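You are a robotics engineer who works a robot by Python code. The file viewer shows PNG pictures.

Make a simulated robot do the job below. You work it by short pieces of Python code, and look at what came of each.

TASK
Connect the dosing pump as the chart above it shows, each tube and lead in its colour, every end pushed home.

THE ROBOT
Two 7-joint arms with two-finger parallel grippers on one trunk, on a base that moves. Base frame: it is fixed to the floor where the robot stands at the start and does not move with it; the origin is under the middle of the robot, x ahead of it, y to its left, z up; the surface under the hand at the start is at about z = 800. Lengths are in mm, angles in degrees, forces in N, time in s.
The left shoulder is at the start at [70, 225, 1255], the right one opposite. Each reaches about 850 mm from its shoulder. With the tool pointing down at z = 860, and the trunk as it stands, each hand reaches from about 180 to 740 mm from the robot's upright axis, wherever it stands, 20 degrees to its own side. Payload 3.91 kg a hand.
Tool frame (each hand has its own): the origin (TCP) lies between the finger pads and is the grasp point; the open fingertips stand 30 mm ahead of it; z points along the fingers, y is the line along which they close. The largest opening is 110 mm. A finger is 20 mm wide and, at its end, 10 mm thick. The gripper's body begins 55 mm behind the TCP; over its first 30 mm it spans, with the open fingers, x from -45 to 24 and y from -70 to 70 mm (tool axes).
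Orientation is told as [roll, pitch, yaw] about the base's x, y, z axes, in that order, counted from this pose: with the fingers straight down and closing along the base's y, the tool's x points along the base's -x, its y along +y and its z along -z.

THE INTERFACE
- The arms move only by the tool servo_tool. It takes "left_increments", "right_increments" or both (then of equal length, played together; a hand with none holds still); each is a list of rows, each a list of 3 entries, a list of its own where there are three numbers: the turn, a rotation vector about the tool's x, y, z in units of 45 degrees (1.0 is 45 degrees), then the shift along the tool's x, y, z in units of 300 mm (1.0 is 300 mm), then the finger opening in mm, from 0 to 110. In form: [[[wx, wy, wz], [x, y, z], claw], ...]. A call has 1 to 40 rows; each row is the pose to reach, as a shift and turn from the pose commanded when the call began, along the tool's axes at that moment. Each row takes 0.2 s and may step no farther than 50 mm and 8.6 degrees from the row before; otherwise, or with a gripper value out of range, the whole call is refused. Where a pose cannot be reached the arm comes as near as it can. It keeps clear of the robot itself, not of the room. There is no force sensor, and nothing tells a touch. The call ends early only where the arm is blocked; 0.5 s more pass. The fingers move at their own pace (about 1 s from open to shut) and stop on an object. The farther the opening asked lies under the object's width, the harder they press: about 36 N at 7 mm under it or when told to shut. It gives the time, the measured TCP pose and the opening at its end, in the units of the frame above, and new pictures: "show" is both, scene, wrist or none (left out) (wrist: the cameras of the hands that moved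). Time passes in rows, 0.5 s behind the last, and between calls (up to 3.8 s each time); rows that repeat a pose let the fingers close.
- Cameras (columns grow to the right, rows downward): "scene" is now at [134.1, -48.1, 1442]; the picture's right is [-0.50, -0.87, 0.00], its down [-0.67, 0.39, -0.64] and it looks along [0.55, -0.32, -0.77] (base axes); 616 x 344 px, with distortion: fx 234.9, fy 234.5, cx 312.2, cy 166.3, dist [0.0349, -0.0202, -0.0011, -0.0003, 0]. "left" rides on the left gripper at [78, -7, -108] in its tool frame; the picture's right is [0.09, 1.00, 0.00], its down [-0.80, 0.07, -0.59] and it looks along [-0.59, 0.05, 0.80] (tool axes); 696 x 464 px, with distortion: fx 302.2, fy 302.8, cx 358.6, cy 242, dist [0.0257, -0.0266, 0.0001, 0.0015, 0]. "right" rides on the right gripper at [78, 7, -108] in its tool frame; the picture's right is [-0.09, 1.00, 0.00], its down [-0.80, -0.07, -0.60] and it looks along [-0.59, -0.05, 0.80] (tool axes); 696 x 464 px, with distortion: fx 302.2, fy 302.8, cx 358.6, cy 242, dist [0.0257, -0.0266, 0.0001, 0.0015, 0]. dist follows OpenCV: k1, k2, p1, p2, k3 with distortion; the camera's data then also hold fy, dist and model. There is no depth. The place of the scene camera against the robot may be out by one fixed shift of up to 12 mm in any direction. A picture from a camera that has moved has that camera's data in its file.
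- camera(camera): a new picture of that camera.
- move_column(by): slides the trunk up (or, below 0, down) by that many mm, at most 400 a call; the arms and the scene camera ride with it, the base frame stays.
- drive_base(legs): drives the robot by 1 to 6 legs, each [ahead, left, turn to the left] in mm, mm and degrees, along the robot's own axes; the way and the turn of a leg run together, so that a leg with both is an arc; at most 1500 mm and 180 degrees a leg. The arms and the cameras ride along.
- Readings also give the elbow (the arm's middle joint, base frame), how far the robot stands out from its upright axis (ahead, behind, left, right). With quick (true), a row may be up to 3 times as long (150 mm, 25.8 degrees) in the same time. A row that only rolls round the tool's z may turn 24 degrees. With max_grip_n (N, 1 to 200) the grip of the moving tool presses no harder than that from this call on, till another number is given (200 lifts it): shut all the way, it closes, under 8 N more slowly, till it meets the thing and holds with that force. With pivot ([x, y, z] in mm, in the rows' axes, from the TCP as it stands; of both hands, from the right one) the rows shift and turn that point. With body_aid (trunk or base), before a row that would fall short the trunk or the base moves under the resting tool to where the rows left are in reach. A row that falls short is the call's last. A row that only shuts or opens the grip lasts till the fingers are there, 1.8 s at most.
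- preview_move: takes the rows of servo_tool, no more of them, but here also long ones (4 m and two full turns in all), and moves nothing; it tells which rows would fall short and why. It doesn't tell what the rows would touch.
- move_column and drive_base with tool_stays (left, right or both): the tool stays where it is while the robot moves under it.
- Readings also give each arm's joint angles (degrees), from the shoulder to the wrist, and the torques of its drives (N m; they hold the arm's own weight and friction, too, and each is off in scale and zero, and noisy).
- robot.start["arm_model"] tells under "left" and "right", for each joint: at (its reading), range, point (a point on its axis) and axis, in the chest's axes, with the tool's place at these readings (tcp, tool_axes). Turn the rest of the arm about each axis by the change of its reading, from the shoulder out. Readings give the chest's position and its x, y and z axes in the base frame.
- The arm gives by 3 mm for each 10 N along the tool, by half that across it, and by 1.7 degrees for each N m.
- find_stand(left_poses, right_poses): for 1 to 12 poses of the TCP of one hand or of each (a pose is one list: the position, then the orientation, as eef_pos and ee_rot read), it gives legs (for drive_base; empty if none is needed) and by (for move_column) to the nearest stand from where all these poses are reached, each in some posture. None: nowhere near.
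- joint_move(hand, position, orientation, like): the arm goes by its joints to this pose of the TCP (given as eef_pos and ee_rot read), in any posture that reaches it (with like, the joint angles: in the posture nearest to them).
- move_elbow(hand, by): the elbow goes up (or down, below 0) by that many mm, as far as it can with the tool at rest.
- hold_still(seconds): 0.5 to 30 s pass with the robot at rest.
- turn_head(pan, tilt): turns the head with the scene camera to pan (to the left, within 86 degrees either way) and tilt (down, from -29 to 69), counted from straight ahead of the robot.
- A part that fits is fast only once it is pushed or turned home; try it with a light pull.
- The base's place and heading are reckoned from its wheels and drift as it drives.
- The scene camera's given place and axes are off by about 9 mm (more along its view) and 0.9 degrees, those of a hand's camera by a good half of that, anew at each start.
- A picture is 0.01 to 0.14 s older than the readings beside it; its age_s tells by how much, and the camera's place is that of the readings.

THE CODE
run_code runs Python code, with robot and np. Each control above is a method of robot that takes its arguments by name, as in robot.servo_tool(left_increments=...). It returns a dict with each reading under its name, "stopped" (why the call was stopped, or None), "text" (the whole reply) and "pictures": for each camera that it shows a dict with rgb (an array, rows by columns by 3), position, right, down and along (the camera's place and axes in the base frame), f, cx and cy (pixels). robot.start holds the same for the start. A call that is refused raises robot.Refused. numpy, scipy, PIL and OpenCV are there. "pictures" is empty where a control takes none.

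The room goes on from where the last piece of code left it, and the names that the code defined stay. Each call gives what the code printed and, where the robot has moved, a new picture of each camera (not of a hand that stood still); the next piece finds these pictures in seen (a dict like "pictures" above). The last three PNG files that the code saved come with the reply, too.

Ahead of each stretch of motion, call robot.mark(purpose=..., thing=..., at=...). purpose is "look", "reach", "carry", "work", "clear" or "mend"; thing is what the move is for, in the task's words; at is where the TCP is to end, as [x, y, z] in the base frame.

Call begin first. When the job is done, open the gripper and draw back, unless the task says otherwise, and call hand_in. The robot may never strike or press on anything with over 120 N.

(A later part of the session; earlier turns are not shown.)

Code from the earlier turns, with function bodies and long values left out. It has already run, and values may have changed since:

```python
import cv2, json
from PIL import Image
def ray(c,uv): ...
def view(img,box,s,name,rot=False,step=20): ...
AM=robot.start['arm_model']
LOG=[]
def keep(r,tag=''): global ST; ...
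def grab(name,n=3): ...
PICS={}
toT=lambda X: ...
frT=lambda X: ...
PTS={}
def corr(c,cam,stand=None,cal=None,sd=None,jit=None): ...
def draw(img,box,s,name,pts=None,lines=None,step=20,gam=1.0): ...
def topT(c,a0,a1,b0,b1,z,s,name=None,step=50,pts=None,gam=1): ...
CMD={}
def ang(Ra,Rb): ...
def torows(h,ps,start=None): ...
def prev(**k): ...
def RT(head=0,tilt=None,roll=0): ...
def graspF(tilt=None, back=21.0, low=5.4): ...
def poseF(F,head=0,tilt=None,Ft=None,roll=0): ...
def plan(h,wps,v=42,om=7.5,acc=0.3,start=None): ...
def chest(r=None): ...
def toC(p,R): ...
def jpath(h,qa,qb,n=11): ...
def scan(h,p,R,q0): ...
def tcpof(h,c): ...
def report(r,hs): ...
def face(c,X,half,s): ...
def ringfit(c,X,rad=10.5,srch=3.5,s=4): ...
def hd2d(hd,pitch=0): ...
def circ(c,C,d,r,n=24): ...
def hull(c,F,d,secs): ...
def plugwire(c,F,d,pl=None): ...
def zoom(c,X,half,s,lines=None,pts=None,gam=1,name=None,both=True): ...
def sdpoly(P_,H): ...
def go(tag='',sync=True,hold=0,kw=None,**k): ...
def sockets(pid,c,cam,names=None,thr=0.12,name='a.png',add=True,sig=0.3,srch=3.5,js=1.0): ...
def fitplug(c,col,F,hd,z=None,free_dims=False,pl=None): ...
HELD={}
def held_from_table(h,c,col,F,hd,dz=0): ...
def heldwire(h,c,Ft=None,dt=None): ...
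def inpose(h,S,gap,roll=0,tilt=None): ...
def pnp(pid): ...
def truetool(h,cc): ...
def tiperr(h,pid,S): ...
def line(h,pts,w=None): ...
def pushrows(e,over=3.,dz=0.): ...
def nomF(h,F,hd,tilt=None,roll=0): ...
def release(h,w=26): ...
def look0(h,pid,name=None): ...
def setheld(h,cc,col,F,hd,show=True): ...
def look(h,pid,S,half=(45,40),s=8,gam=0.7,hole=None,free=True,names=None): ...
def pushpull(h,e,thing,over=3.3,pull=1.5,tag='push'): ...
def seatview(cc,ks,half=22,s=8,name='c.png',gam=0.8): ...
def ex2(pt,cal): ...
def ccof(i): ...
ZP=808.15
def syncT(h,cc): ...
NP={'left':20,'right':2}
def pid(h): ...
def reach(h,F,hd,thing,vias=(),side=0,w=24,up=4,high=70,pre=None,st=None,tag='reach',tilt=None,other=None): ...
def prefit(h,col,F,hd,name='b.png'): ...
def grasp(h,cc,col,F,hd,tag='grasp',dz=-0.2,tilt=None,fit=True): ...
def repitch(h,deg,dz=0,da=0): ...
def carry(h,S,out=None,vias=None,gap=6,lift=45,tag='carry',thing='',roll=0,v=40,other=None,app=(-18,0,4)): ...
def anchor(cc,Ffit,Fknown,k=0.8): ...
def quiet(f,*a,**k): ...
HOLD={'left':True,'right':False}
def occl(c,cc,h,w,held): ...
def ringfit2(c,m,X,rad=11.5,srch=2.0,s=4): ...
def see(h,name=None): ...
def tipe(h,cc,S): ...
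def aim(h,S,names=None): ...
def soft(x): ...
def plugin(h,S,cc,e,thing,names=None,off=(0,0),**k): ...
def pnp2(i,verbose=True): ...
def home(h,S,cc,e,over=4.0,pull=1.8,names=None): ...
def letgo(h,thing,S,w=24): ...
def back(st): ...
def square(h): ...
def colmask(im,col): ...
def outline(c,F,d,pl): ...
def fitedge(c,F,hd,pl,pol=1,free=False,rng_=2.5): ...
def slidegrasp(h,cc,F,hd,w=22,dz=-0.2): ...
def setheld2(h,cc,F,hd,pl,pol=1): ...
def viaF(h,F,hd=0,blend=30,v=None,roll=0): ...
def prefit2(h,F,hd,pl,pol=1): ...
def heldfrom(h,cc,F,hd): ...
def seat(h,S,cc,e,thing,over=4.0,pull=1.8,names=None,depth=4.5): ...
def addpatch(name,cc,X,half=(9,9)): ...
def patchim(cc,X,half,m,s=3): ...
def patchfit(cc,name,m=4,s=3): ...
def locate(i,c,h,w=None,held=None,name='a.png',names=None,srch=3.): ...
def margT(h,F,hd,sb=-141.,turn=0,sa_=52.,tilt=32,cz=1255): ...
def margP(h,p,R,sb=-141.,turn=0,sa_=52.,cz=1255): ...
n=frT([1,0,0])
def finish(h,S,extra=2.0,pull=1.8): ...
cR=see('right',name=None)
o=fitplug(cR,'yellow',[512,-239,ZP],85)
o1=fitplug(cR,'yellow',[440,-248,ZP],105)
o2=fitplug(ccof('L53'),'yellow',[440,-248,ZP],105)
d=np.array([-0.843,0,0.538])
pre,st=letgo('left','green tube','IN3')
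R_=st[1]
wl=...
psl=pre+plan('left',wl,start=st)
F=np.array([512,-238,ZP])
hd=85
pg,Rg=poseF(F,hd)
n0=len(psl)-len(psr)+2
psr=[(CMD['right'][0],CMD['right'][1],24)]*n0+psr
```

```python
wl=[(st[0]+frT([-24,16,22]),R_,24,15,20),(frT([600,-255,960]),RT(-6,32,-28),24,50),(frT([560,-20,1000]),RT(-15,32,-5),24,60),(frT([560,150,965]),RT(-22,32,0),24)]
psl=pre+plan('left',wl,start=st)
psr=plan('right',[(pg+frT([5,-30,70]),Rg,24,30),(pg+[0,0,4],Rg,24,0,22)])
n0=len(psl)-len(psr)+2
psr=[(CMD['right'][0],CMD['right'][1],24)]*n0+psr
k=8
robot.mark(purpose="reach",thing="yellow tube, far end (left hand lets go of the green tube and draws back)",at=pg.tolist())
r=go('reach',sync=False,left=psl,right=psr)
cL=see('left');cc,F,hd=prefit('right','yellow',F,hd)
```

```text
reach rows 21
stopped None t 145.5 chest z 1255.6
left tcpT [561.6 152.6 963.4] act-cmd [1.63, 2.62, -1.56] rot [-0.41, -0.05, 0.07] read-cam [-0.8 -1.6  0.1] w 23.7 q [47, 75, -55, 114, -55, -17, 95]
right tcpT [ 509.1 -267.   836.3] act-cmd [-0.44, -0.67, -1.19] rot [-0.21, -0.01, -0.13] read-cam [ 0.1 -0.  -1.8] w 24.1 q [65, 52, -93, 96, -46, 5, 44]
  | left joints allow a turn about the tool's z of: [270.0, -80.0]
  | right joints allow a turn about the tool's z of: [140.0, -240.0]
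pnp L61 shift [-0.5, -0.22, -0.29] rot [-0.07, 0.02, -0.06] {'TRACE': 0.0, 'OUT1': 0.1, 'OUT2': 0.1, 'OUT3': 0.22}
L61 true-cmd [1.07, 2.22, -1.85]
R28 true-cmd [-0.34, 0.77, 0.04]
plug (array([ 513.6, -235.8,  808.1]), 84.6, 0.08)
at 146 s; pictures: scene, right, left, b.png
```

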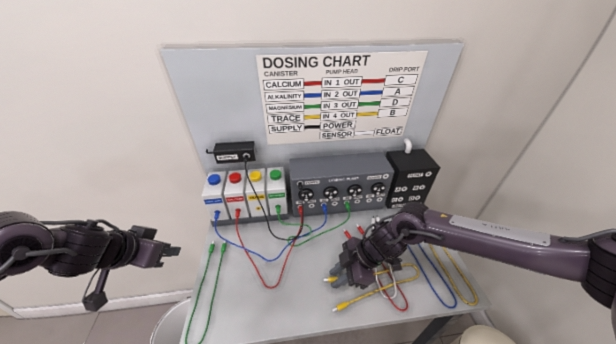

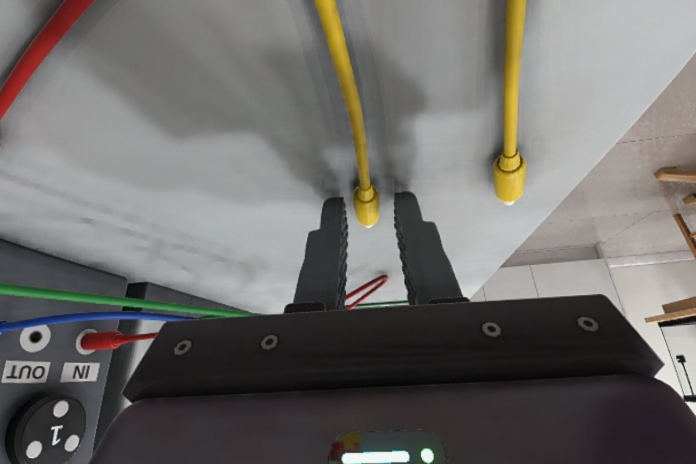

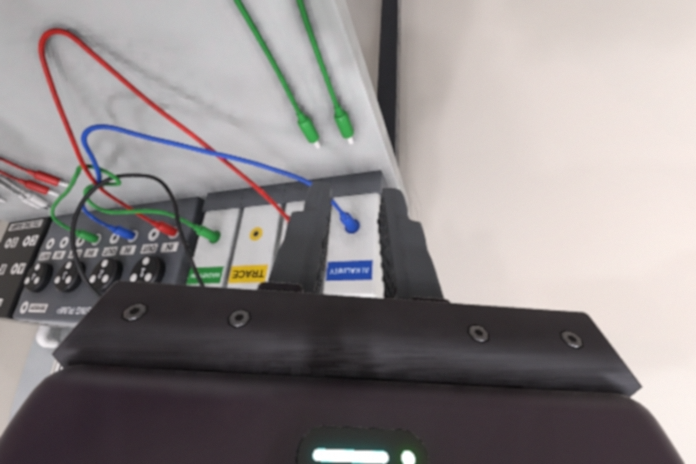

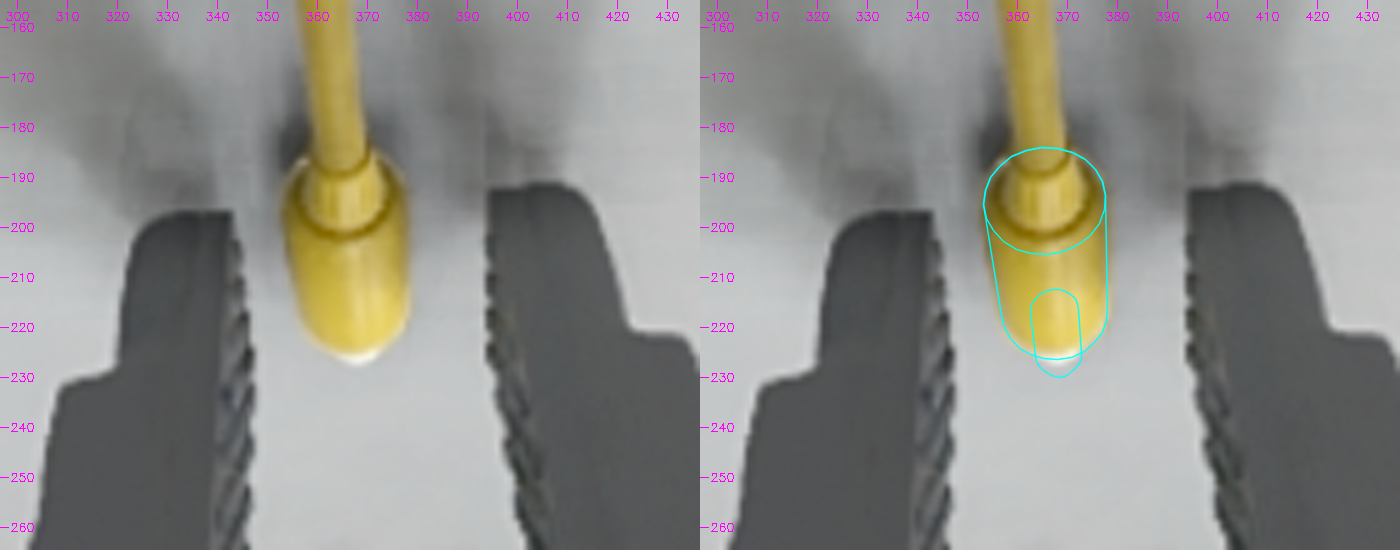

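```python
F=np.array([513.5,-238.3,ZP]);hd=84.6
cc=grasp('right',cc,'yellow',F,hd);HOLD['right']=True
# compare with earlier right-hand grips
tiles=[]
for i in ['R9','R10','R%d'%NP['right']]:
    im=PICS[i]['c']['rgb'];t=draw(im,(345,175,395,240),8,None,step=10,gam=0.8);cv2.putText(t,i,(300,500),0,.8,(255,128,0),2);tiles.append(t)
Image.fromarray(np.hstack(tiles)).save('a.png')
```

```text
grasp rows 4
stopped None t 147.2 chest z 1255.6
right tcpT [ 510.9 -269.6  831.4] act-cmd [0.03, -3.02, -1.89] rot [-0.35, 0.02, 0.01] read-cam [0.6 3.4 0.4] w 11.4 q [64, 52, -93, 96, -45, 5, 44]
  | right joints allow a turn about the tool's z of: [140.0, -240.0]
R29 true-cmd [0.13, -1.59, -0.66]
held (array([ 514. , -237.3,  808.1]), 84.5, 0.08) Ft [-13.6  -0.1  37.1] dt [-0.851, -0.002, 0.525]
at 147 s; pictures: scene, right, b.png, a.png
```

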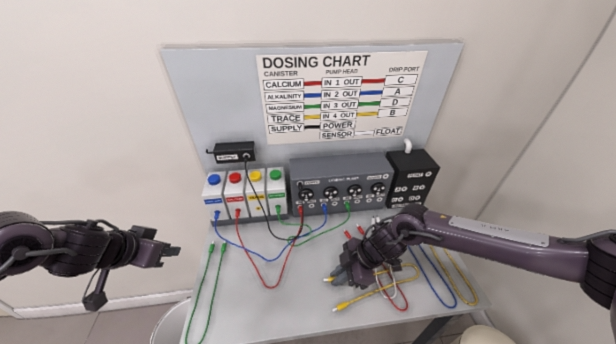

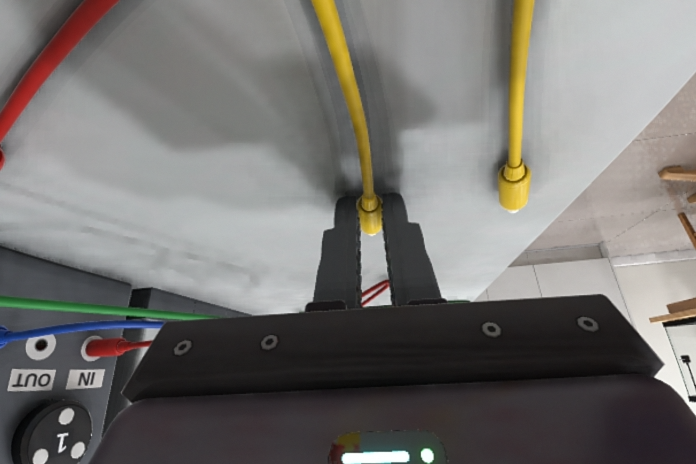

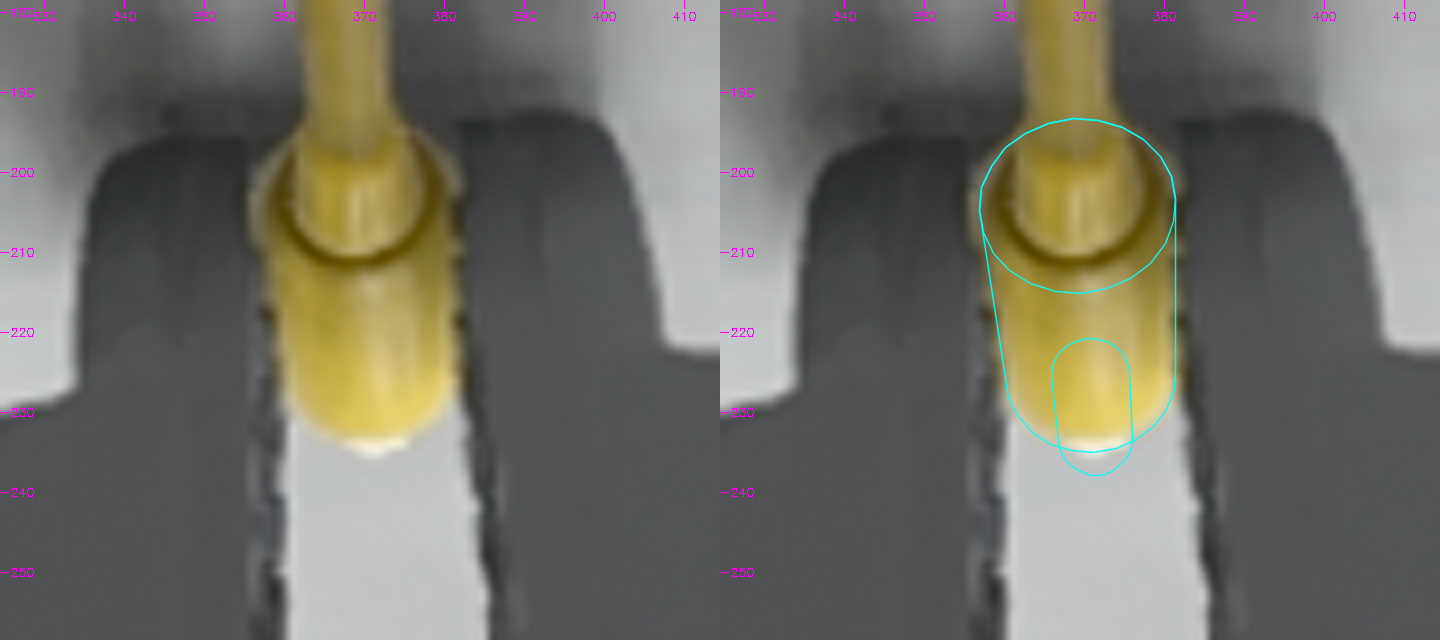

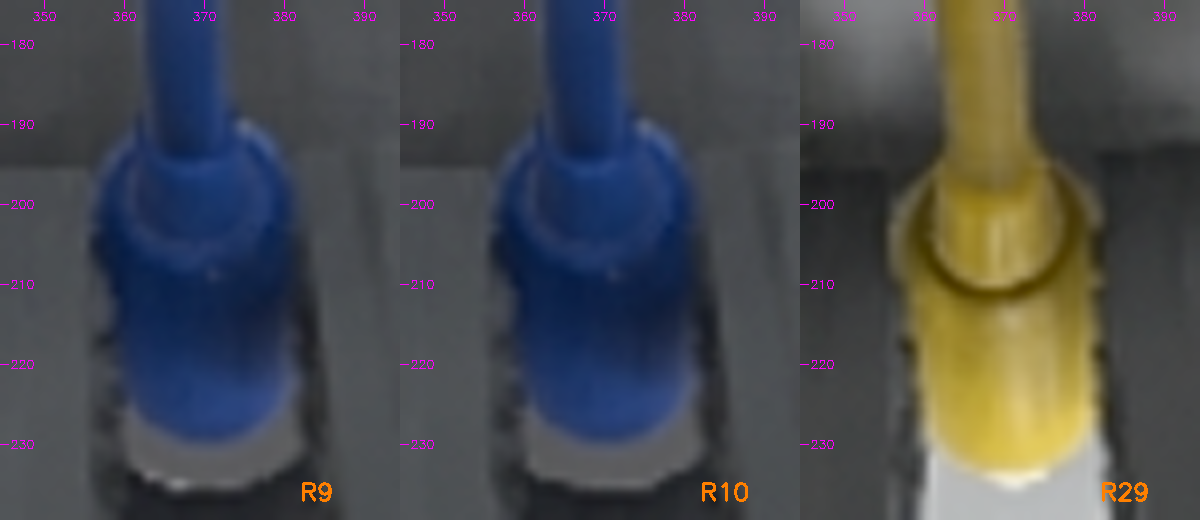

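```python
cs=corr(grab('scene'),'scene',1,jit=PICS['S1']['jit'])
view(cs['rgb'],(200,140,360,300),7,'a.png',step=10)
view(cL['rgb'],(30,110,330,300),4,'b.png')
```

```text
at 147 s; pictures: a.png, b.png
```

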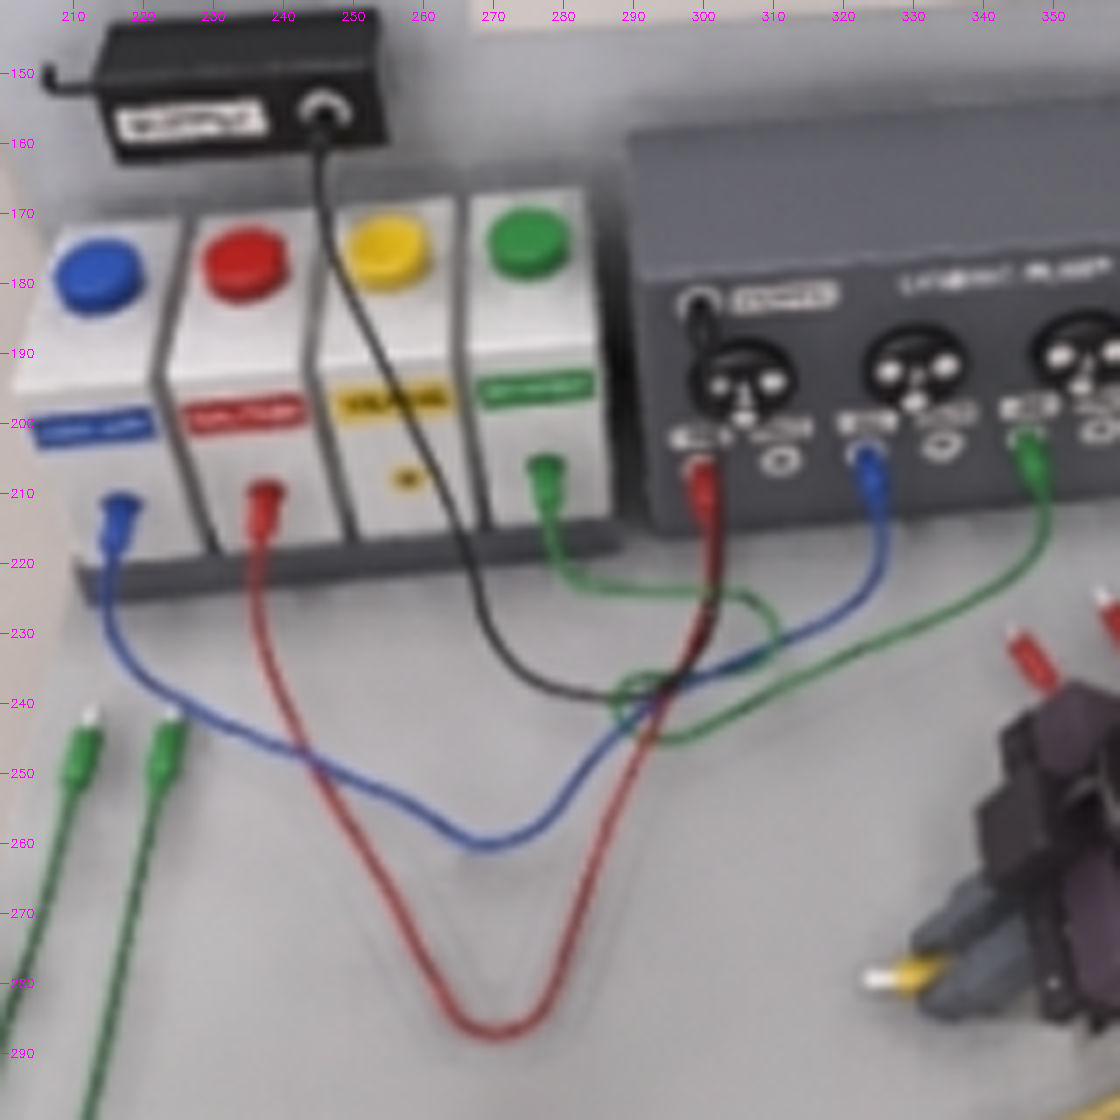

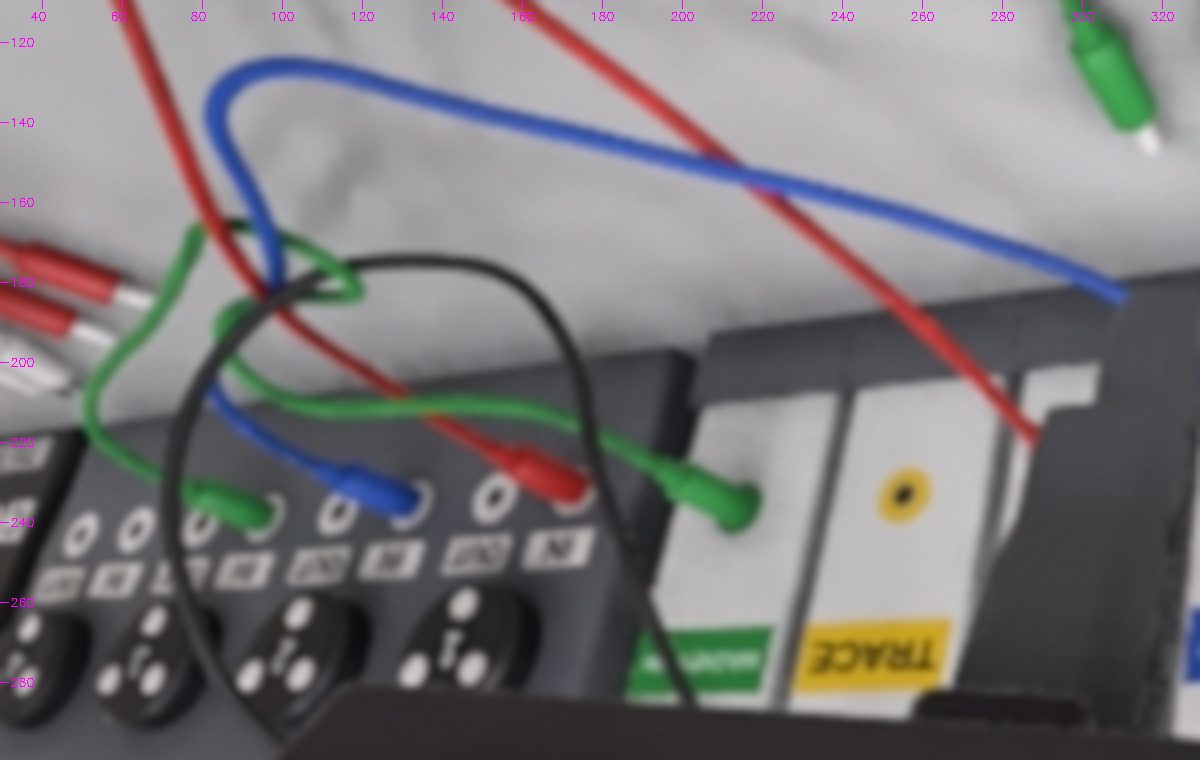

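```python
def dens(P_,n=30):
    P_=np.array(P_,float);return np.vstack([np.linspace(a,b,n,endpoint=False) for a,b in zip(P_[:-1],P_[1:])]+[P_[-1:]])
def tricurve(c1,P1,c2,P2):
    D=dens(P2);R2=[ray(c2,p) for p in D];out=[]
    for p in P1:
        o,v=ray(c1,p);best_=None
        for (o2,v2),q in zip(R2,D):
            A=np.stack([v,-v2],1);t=np.linalg.lstsq(A,o2-o,rcond=None)[0];X=o+v*t[0];dd=np.linalg.norm(X-o2-v2*t[1])
            if best_ is None or dd<best_[0]: best_=(dd,toT(X),q)
        print(p,'->',np.round(best_[1]),'miss %.1f'%best_[0],np.round(best_[2]))
print('black');tricurve(cs,[(254,191),(257,197),(261,205),(265,214),(268,226),(272,235),(280,239)],cL,[(203,286),(186,245),(178,222),(173,198),(165,185),(150,176),(133,174),(115,177)])
print('blue');tricurve(cs,[(243,247),(258,255),(268,260)],cL,[(310,183),(260,165),(215,154),(150,139),(105,126),(90,128)])
```

```text
black
(254, 191) -> [717. -49. 972.] miss 33.6 [203. 286.]
(257, 197) -> [706. -56. 958.] miss 13.9 [203. 286.]
(261, 205) -> [691. -65. 938.] miss 0.4 [198. 275.]
(265, 214) -> [677. -75. 913.] miss 0.2 [187. 248.]
(268, 226) -> [657. -80. 881.] miss 0.2 [176. 212.]
(272, 235) -> [642. -90. 855.] miss 0.2 [164. 184.]
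(280, 239) -> [ 630. -113.  848.] miss 0.1 [139. 175.]
blue
(243, 247) -> [615.  -6. 851.] miss 0.3 [211. 153.]
(258, 255) -> [585. -50. 849.] miss 0.3 [142. 137.]
(268, 260) -> [566. -79. 850.] miss 0.0 [ 96. 127.]
at 147 s; pictures: none, as the robot has not moved
```

```python
d=np.array([-0.843,0,0.538]);HELD['right']=(np.array([-11.9,0,36.9]),d/np.linalg.norm(d))
syncT('right',cc)
v=[viaF('right',[535,-140,868],72,30,v=32),viaF('right',[600,-45,892],38,35,roll=8),viaF('right',[680,-18,882],6,20,roll=14)]
r=carry('right','TRACE',out=[(2,14,22)],vias=v,gap=4,thing='yellow tube to TRACE',roll=15,app=(-14,7,3))
cc,e=aim('right','TRACE')
```

```text
carry rows 17
stopped None t 151.0 chest z 1254.7
right tcpT [693.7 -50.7 891.1] act-cmd [-0.01, 0.57, -3.96] rot [-0.16, -0.06, 0.09] read-cam [1.6 1.3 0.6] w 11.4 q [65, 4, -78, 58, -44, -38, 122]
  | right joints allow a turn about the tool's z of: [130.0, -350.0]
pnp R30 shift [1.08, 1.14, 2.79] rot [0.1, -0.09, -0.17] {'ALK': 0.08, 'TRACE': 0.21, 'IN1': 0.34, 'OUT1': 0.13, 'IN2': 0.2}
socket-tip TRACE [2.81, -1.46, 0.76] socket-F [16.81, -1.47, 0.79] yaw -0.0 pitch 0.1 n 5
at 151 s; pictures: scene, right, a.png, b.png
```

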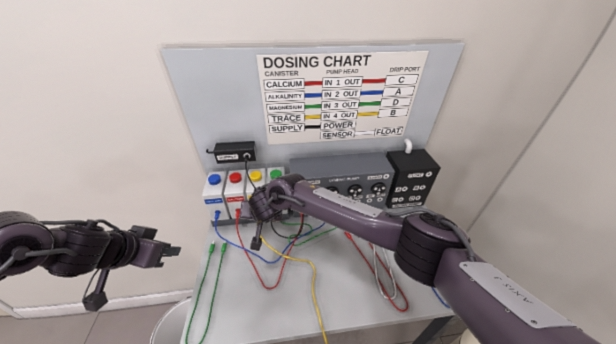

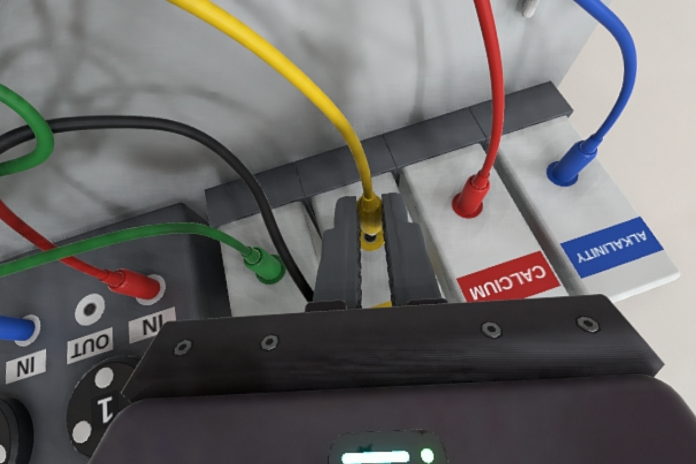

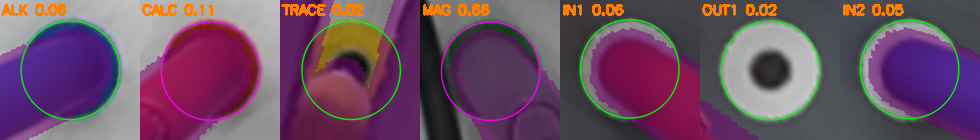

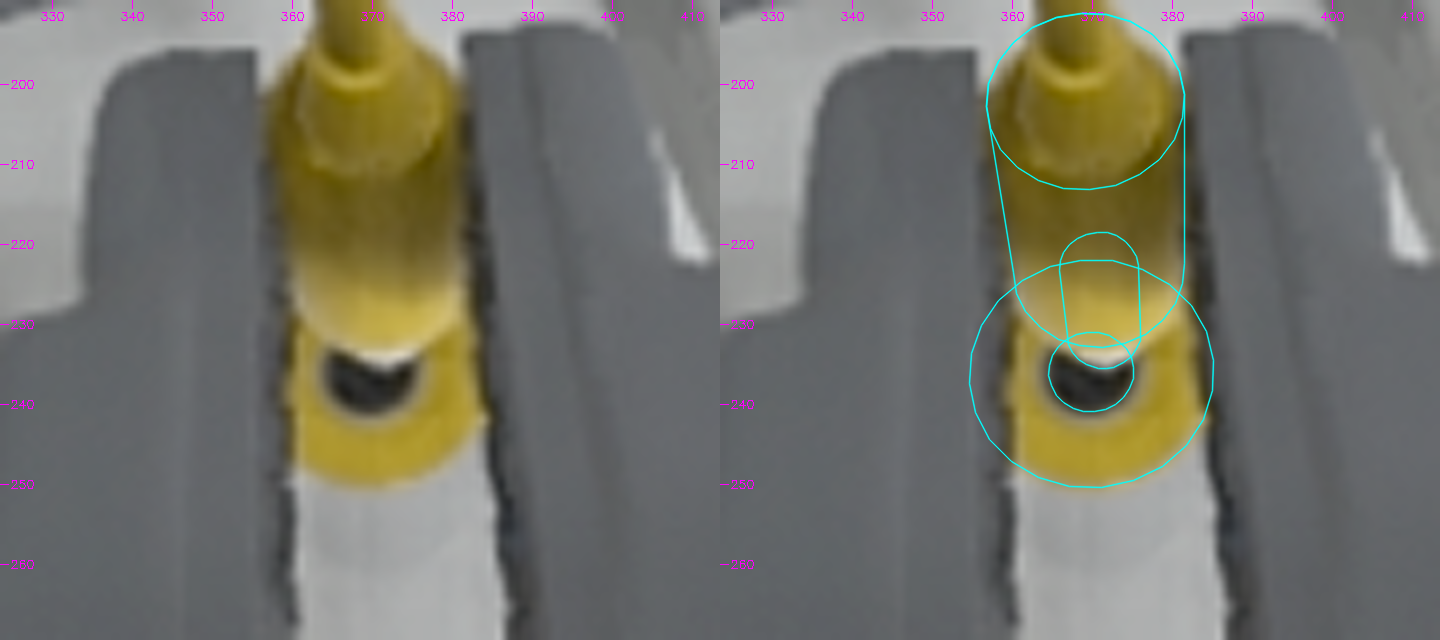

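```python
cc,e,ok=quiet(plugin,'right','TRACE',cc,e,'yellow tube into TRACE');print(ok)
```

```text
socket-tip TRACE [1.96, -0.86, 0.89] socket-F [15.96, -0.85, 0.89] yaw 0.0 pitch 0.0 n 5
MOUTH [1.96, -0.86, 0.89]
socket-tip TRACE [-4.43, 0.09, 0.06] socket-F [9.57, 0.07, 0.08] yaw -0.1 pitch 0.1 n 5
ENTERED gap 9.57 give 0.12
socket-tip TRACE [-14.5, 0.03, 0.23] socket-F [-0.5, 0.04, 0.12] yaw 0.0 pitch -0.5 n 3
PUSHED gap -0.50 give 3.26
socket-tip TRACE [-14.48, 0.05, 0.34] socket-F [-0.48, 0.04, 0.36] yaw -0.0 pitch 0.1 n 2
PULLED gap -0.48 moved 0.02 stretch 1.56
True
at 155 s; pictures: scene, right, c.png, a.png, b.png
```

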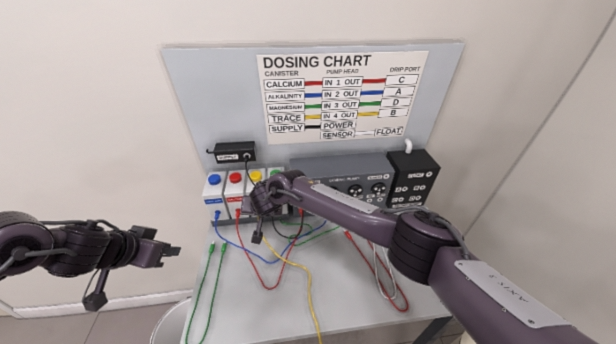

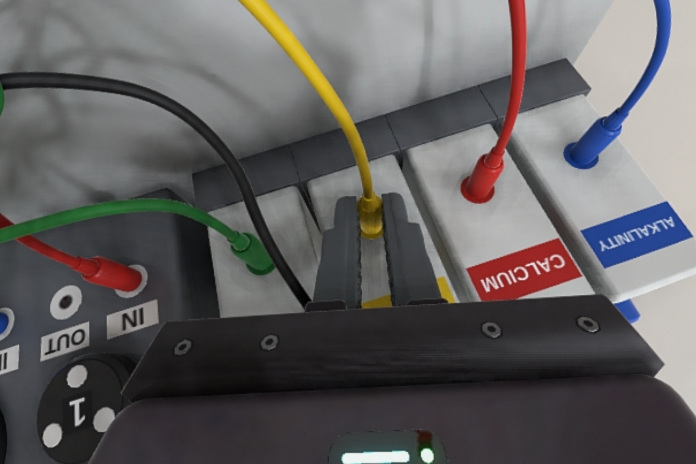

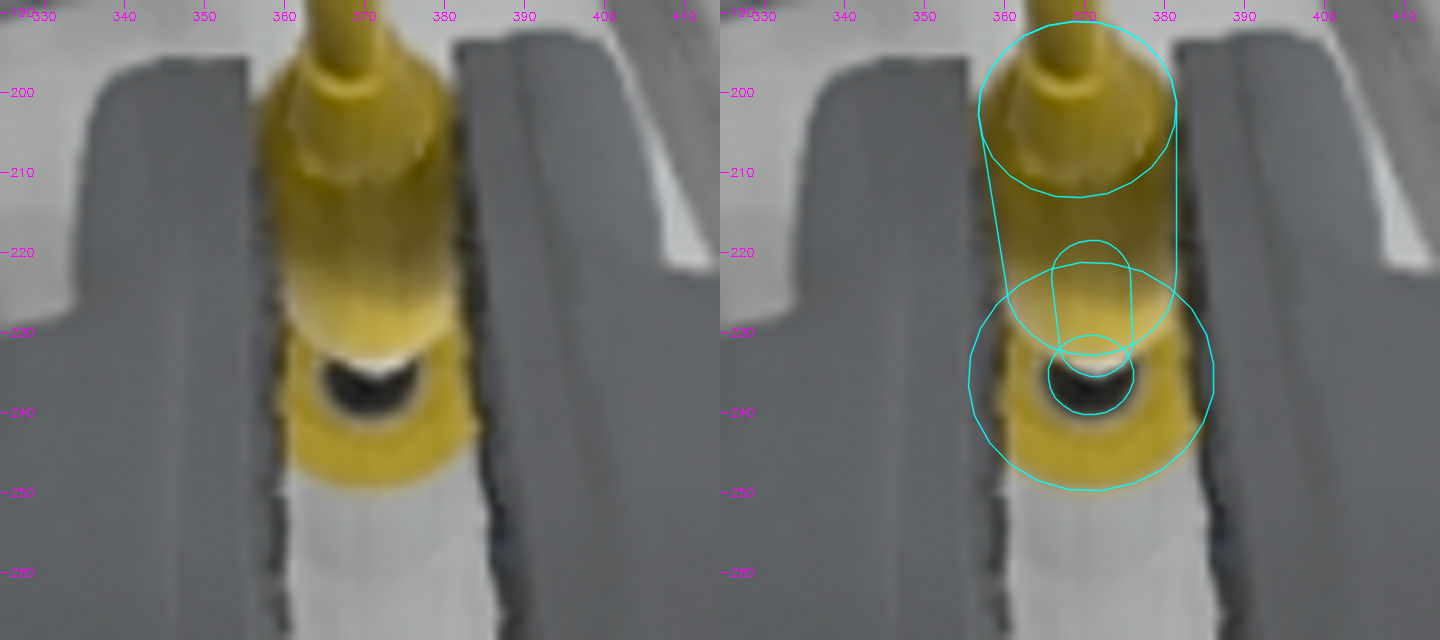

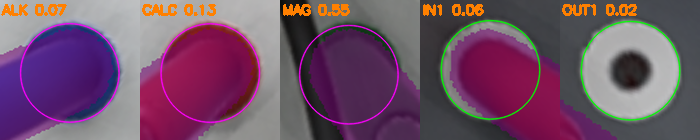

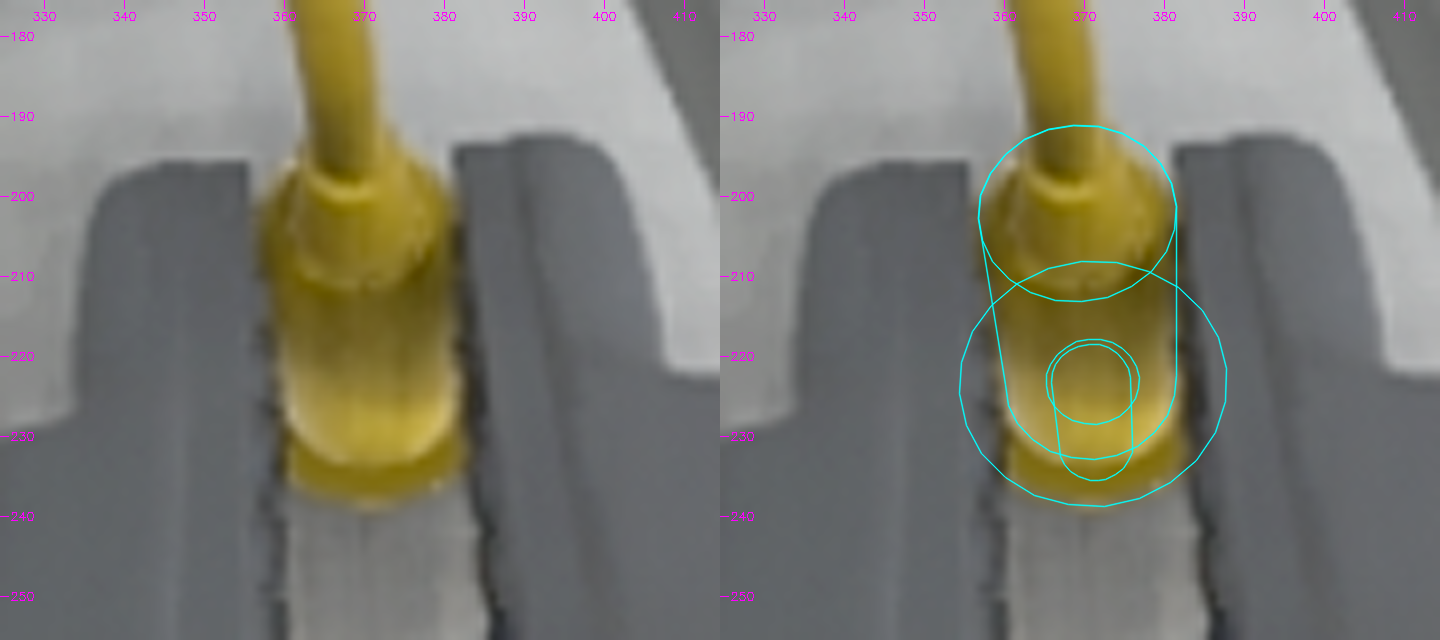

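```python
cL=see('left');zoom(cL,PTS['TRACE']-n*10,(30,25),11,plugwire(cL,PTS['TRACE'],n)[:2]+[circ(cL,PTS['TRACE'],n,9.5)],gam=0.8,name='c.png')
robot.mark(purpose="look",thing="yellow tube, free end",at=CMD['right'][0].tolist())
r=keep(robot.turn_head(pan=-14,tilt=55),'head')
c0=grab('scene');cs=corr(c0,'scene',1,jit=PICS['S1']['jit'])
view(cs['rgb'],(170,60,470,344),4,'a.png')
```

```text
pnp L62 shift [0.71, 0.18, -0.1] rot [-0.01, -0.02, 0.08] {'IN1': 0.27, 'OUT1': 0.04, 'OUT2': 0.06}
L62 true-cmd [1.48, 2.65, -1.49]
at 156 s; pictures: scene, c.png, a.png
```

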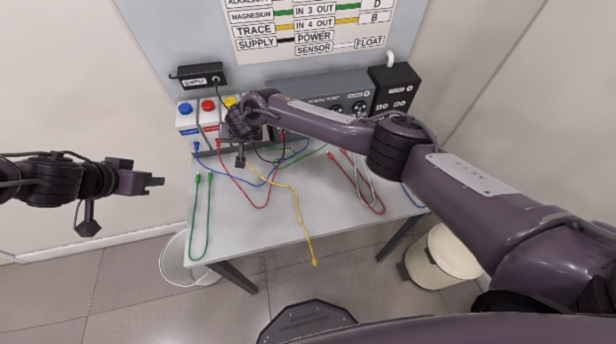

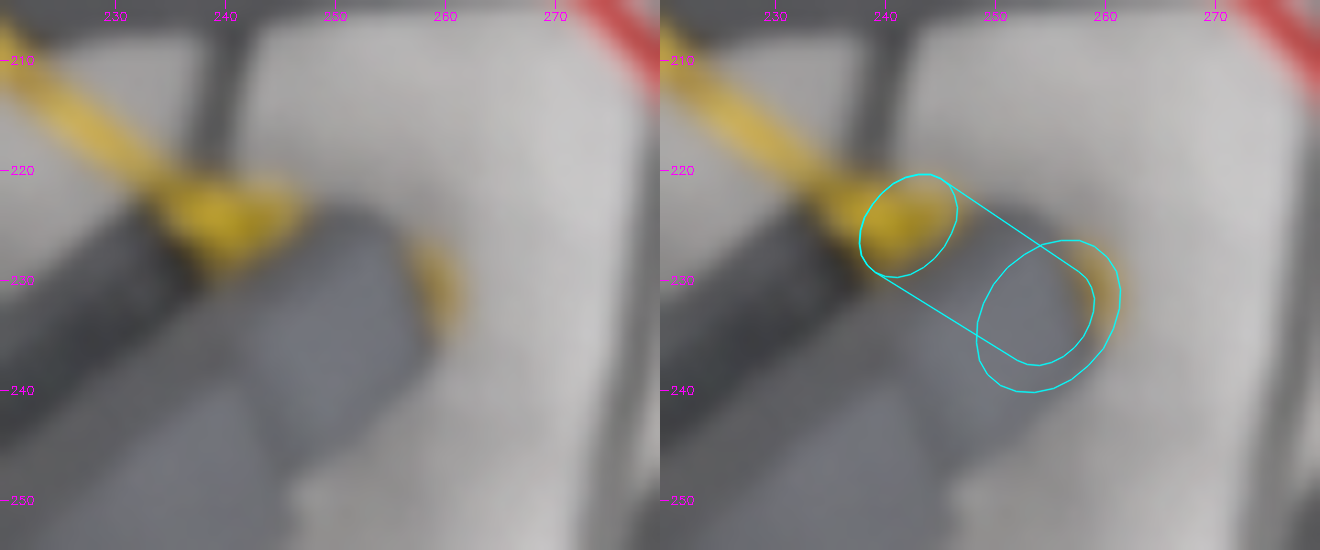

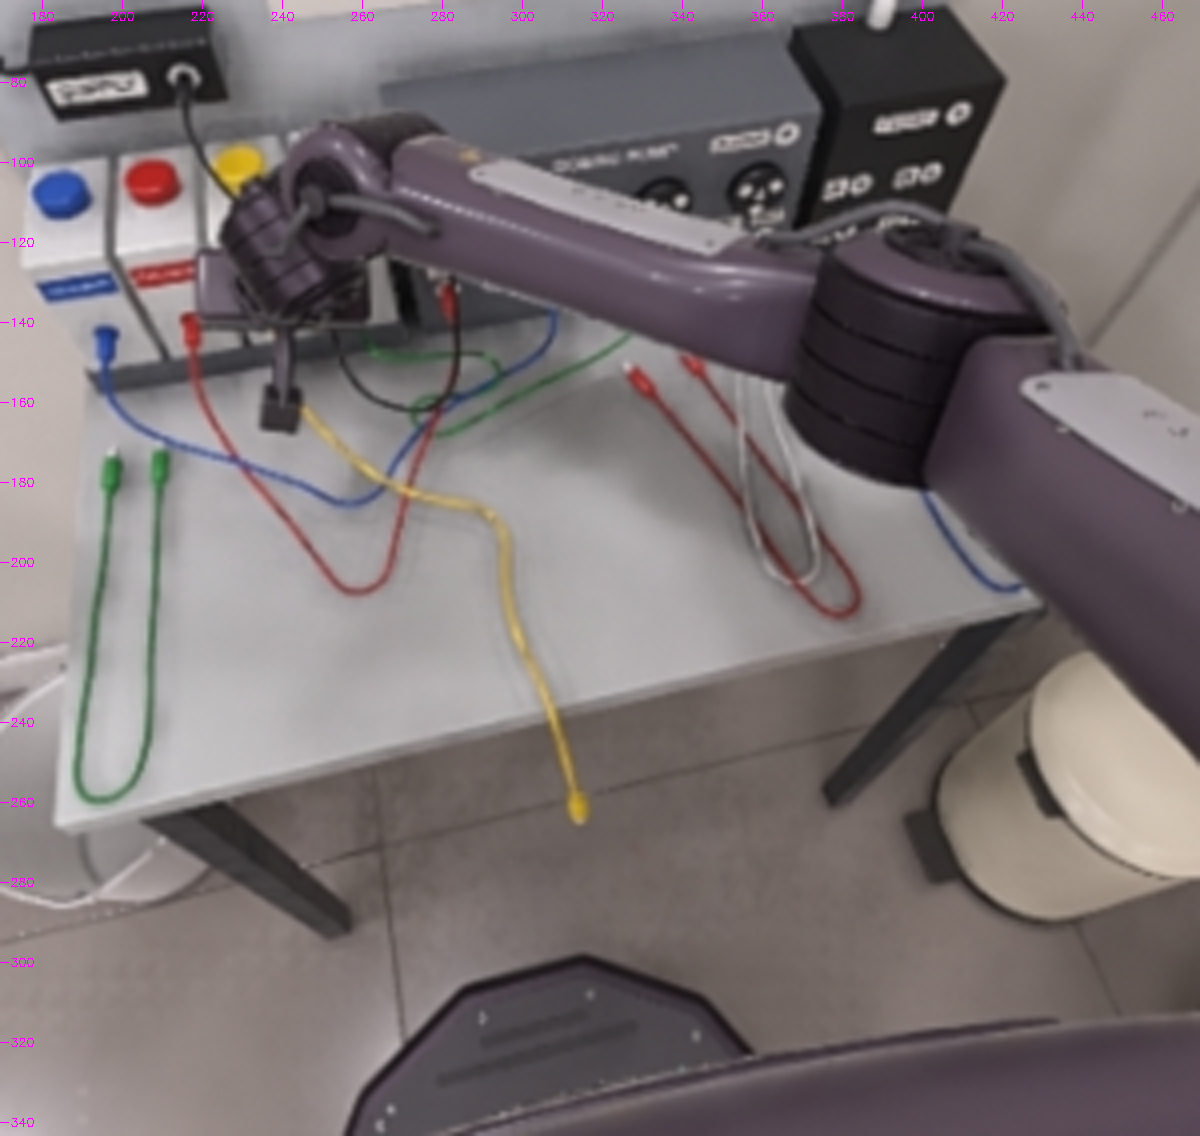

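```python
for sb,turn,sa_ in[(-141,0,52),(-141,10,52),(-141,15,52),(-141,20,52),(-141,25,52),(-100,0,52),(-60,0,52),(-40,0,52),(-141,0,100),(-100,10,70)]:
    print(sb,turn,sa_,'R G4',margT('right',[664-30,64,ZP],-3,sb,turn,sa_),margT('right',[664,64,ZP],-3,sb,turn,sa_)[0],'L G3',margT('left',[666,100,ZP],-3,sb,turn,sa_)[0])
for k in ['OUT1','OUT2','OUT3','IN4','OUT4','SENSOR','C','A','D','B','FLOAT']:
    for h in('left','right'):
        print(k,h,[(roll,margP(h,*inpose(h,PTS[k],-14,roll),sb=-440)[0]) for roll in(-30,-15,0,15,30)])
```

```text
-141 0 52 R G4 (-99, None) -99 L G3 45
-141 10 52 R G4 (14, [45, -9, -64, 53, -19, -73, 93]) 11 L G3 43
-141 15 52 R G4 (20, [43, -3, -61, 60, -19, -76, 93]) 18 L G3 43
-141 20 52 R G4 (27, [45, 4, -60, 64, -36, -76, 112]) 25 L G3 42
-141 25 52 R G4 (33, [41, 10, -56, 70, -38, -78, 114]) 32 L G3 34
-100 0 52 R G4 (9, [46, -14, -68, 50, -20, -69, 89]) 5 L G3 43
-60 0 52 R G4 (17, [43, -6, -66, 61, -22, -71, 89]) 14 L G3 45
-40 0 52 R G4 (20, [42, -3, -65, 65, -23, -72, 89]) 17 L G3 46
-141 0 100 R G4 (4, [43, -19, -72, 51, -15, -73, 90]) 1 L G3 45
-100 10 70 R G4 (23, [40, 0, -63, 68, -20, -77, 93]) 21 L G3 44
OUT1 left [(-30, 46), (-15, 41), (0, 38), (15, 44), (30, 41)]
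OUT1 right [(-30, -99), (-15, -99), (0, -99), (15, -99), (30, 3)]
OUT2 left [(-30, 46), (-15, 40), (0, 42), (15, 41), (30, 37)]
OUT2 right [(-30, -99), (-15, -99), (0, 2), (15, 13), (30, 22)]
OUT3 left [(-30, 47), (-15, 39), (0, 34), (15, 31), (30, 24)]
OUT3 right [(-30, -99), (-15, 10), (0, 20), (15, 29), (30, 36)]
IN4 left [(-30, 47), (-15, 40), (0, 33), (15, 24), (30, 16)]
IN4 right [(-30, 9), (-15, 19), (0, 27), (15, 36), (30, 42)]
OUT4 left [(-30, 42), (-15, 36), (0, 26), (15, 18), (30, 8)]
OUT4 right [(-30, 17), (-15, 25), (0, 33), (15, 40), (30, 47)]
SENSOR left [(-30, 32), (-15, 23), (0, 20), (15, 17), (30, 13)]
SENSOR right [(-30, 20), (-15, 22), (0, 23), (15, 23), (30, 32)]
C left [(-30, 29), (-15, 21), (0, 11), (15, -99), (30, -99)]
C right [(-30, 30), (-15, 36), (0, 39), (15, 41), (30, 48)]
A left [(-30, 31), (-15, 23), (0, 13), (15, 3), (30, -99)]
A right [(-30, 30), (-15, 35), (0, 35), (15, 33), (30, 41)]
D left [(-30, 17), (-15, 7), (0, -99), (15, -99), (30, -99)]
D right [(-30, 40), (-15, 44), (0, 43), (15, 42), (30, 47)]
B left [(-30, 20), (-15, 10), (0, -99), (15, -99), (30, -99)]
B right [(-30, 33), (-15, 40), (0, 36), (15, 35), (30, 41)]
FLOAT left [(-30, 20), (-15, 10), (0, -99), (15, -99), (30, -99)]
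FLOAT right [(-30, 25), (-15, 29), (0, 30), (15, 27), (30, 34)]
at 156 s; pictures: none, as the robot has not moved
```

```python
for t,r_ in LOG:
    if 'base' in t or 'drive' in t: print(t,[l for l in r_['text'].split('\n') if l.startswith('robot x')])
print([l for l in ST['text'].split('\n') if l.startswith(('robot x','chest','head'))])
pre,st=letgo('right','yellow tube','TRACE',w=22)
wr=[(st[0]+frT([-24,-4,22]),st[1],22,15,20),(frT([600,-115,955]),RT(-23,32,0),22)]
robot.mark(purpose="clear",thing="yellow tube in TRACE",at=wr[-1][0].tolist())
r=go('clear',sync=False,right=pre+plan('right',wr,start=st))
cR=see('right')
```

```text
drive1 ['robot x, y, heading: [22.3, -142.1, -9.5]']
['robot x, y, heading: [22.5, -145.6, -10.0]', 'chest position: [29.8, -142.4, 1255.9]', 'chest axes: [[0.985, -0.1724, -0.005], [0.1724, 0.985, -0.0018], [0.0053, 0.0009, 1.0]]', 'head pan, tilt: [-13.9, 54.9]']
clear rows 10
stopped None t 160.2 chest z 1255.2
right tcpT [ 599.4 -117.6  954.2] act-cmd [-0.62, -2.6, -0.82] rot [-0.14, 0.15, 0.3] read-cam [0.8 1.8 0.9] w 22.3 q [35, 1, -47, 89, -20, -100, 86]
  | right joints allow a turn about the tool's z of: [160.0, -70.0]
pnp R35 shift [0.89, 1.33, 1.54] rot [-0.01, -0.12, 0.05] {'MAG': 0.14, 'IN1': 0.19, 'OUT3': 0.06, 'IN4': 0.03, 'OUT4': 0.04, 'A': 0.05, 'B': 0.05, 'C': 0.05, 'D': 0.06, 'FLOAT': 0.08}
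R35 true-cmd [0.41, -1.18, 0.98]
at 160 s; pictures: scene, right
```

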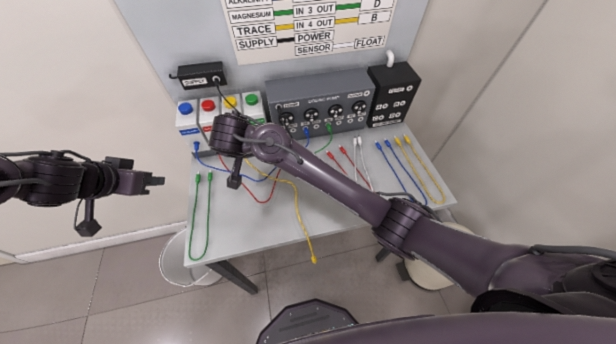

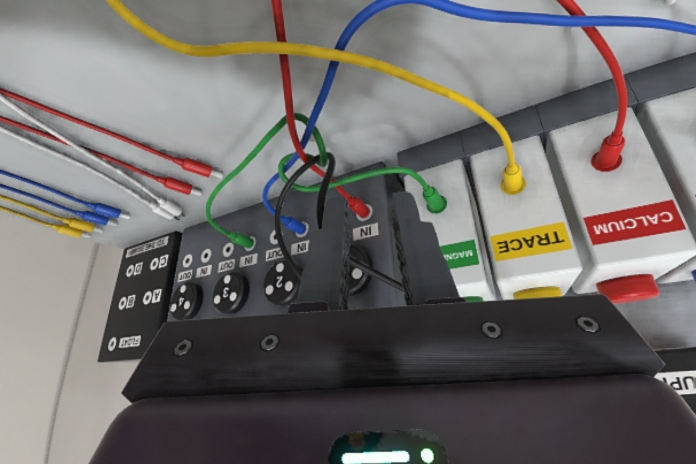

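```python
cL=see('left')
view(cL['rgb'],(0,100,330,300),4,'a.png')
draw(cR['rgb'],(250,100,470,320),5,'b.png',gam=0.6)
cs=corr(grab('scene'),'scene',1,jit=PICS['S1']['jit']);draw(cs['rgb'],(190,60,340,210),7,'c.png',gam=0.7)
```

```text
pnp L63 shift [1.02, -0.09, 0.05] rot [0.01, -0.03, 0.07] {'ALK': 0.12, 'OUT1': 0.08, 'OUT2': 0.02, 'OUT3': 0.05}
L63 true-cmd [1.41, 2.16, -1.33]
at 160 s; pictures: a.png, b.png, c.png
```

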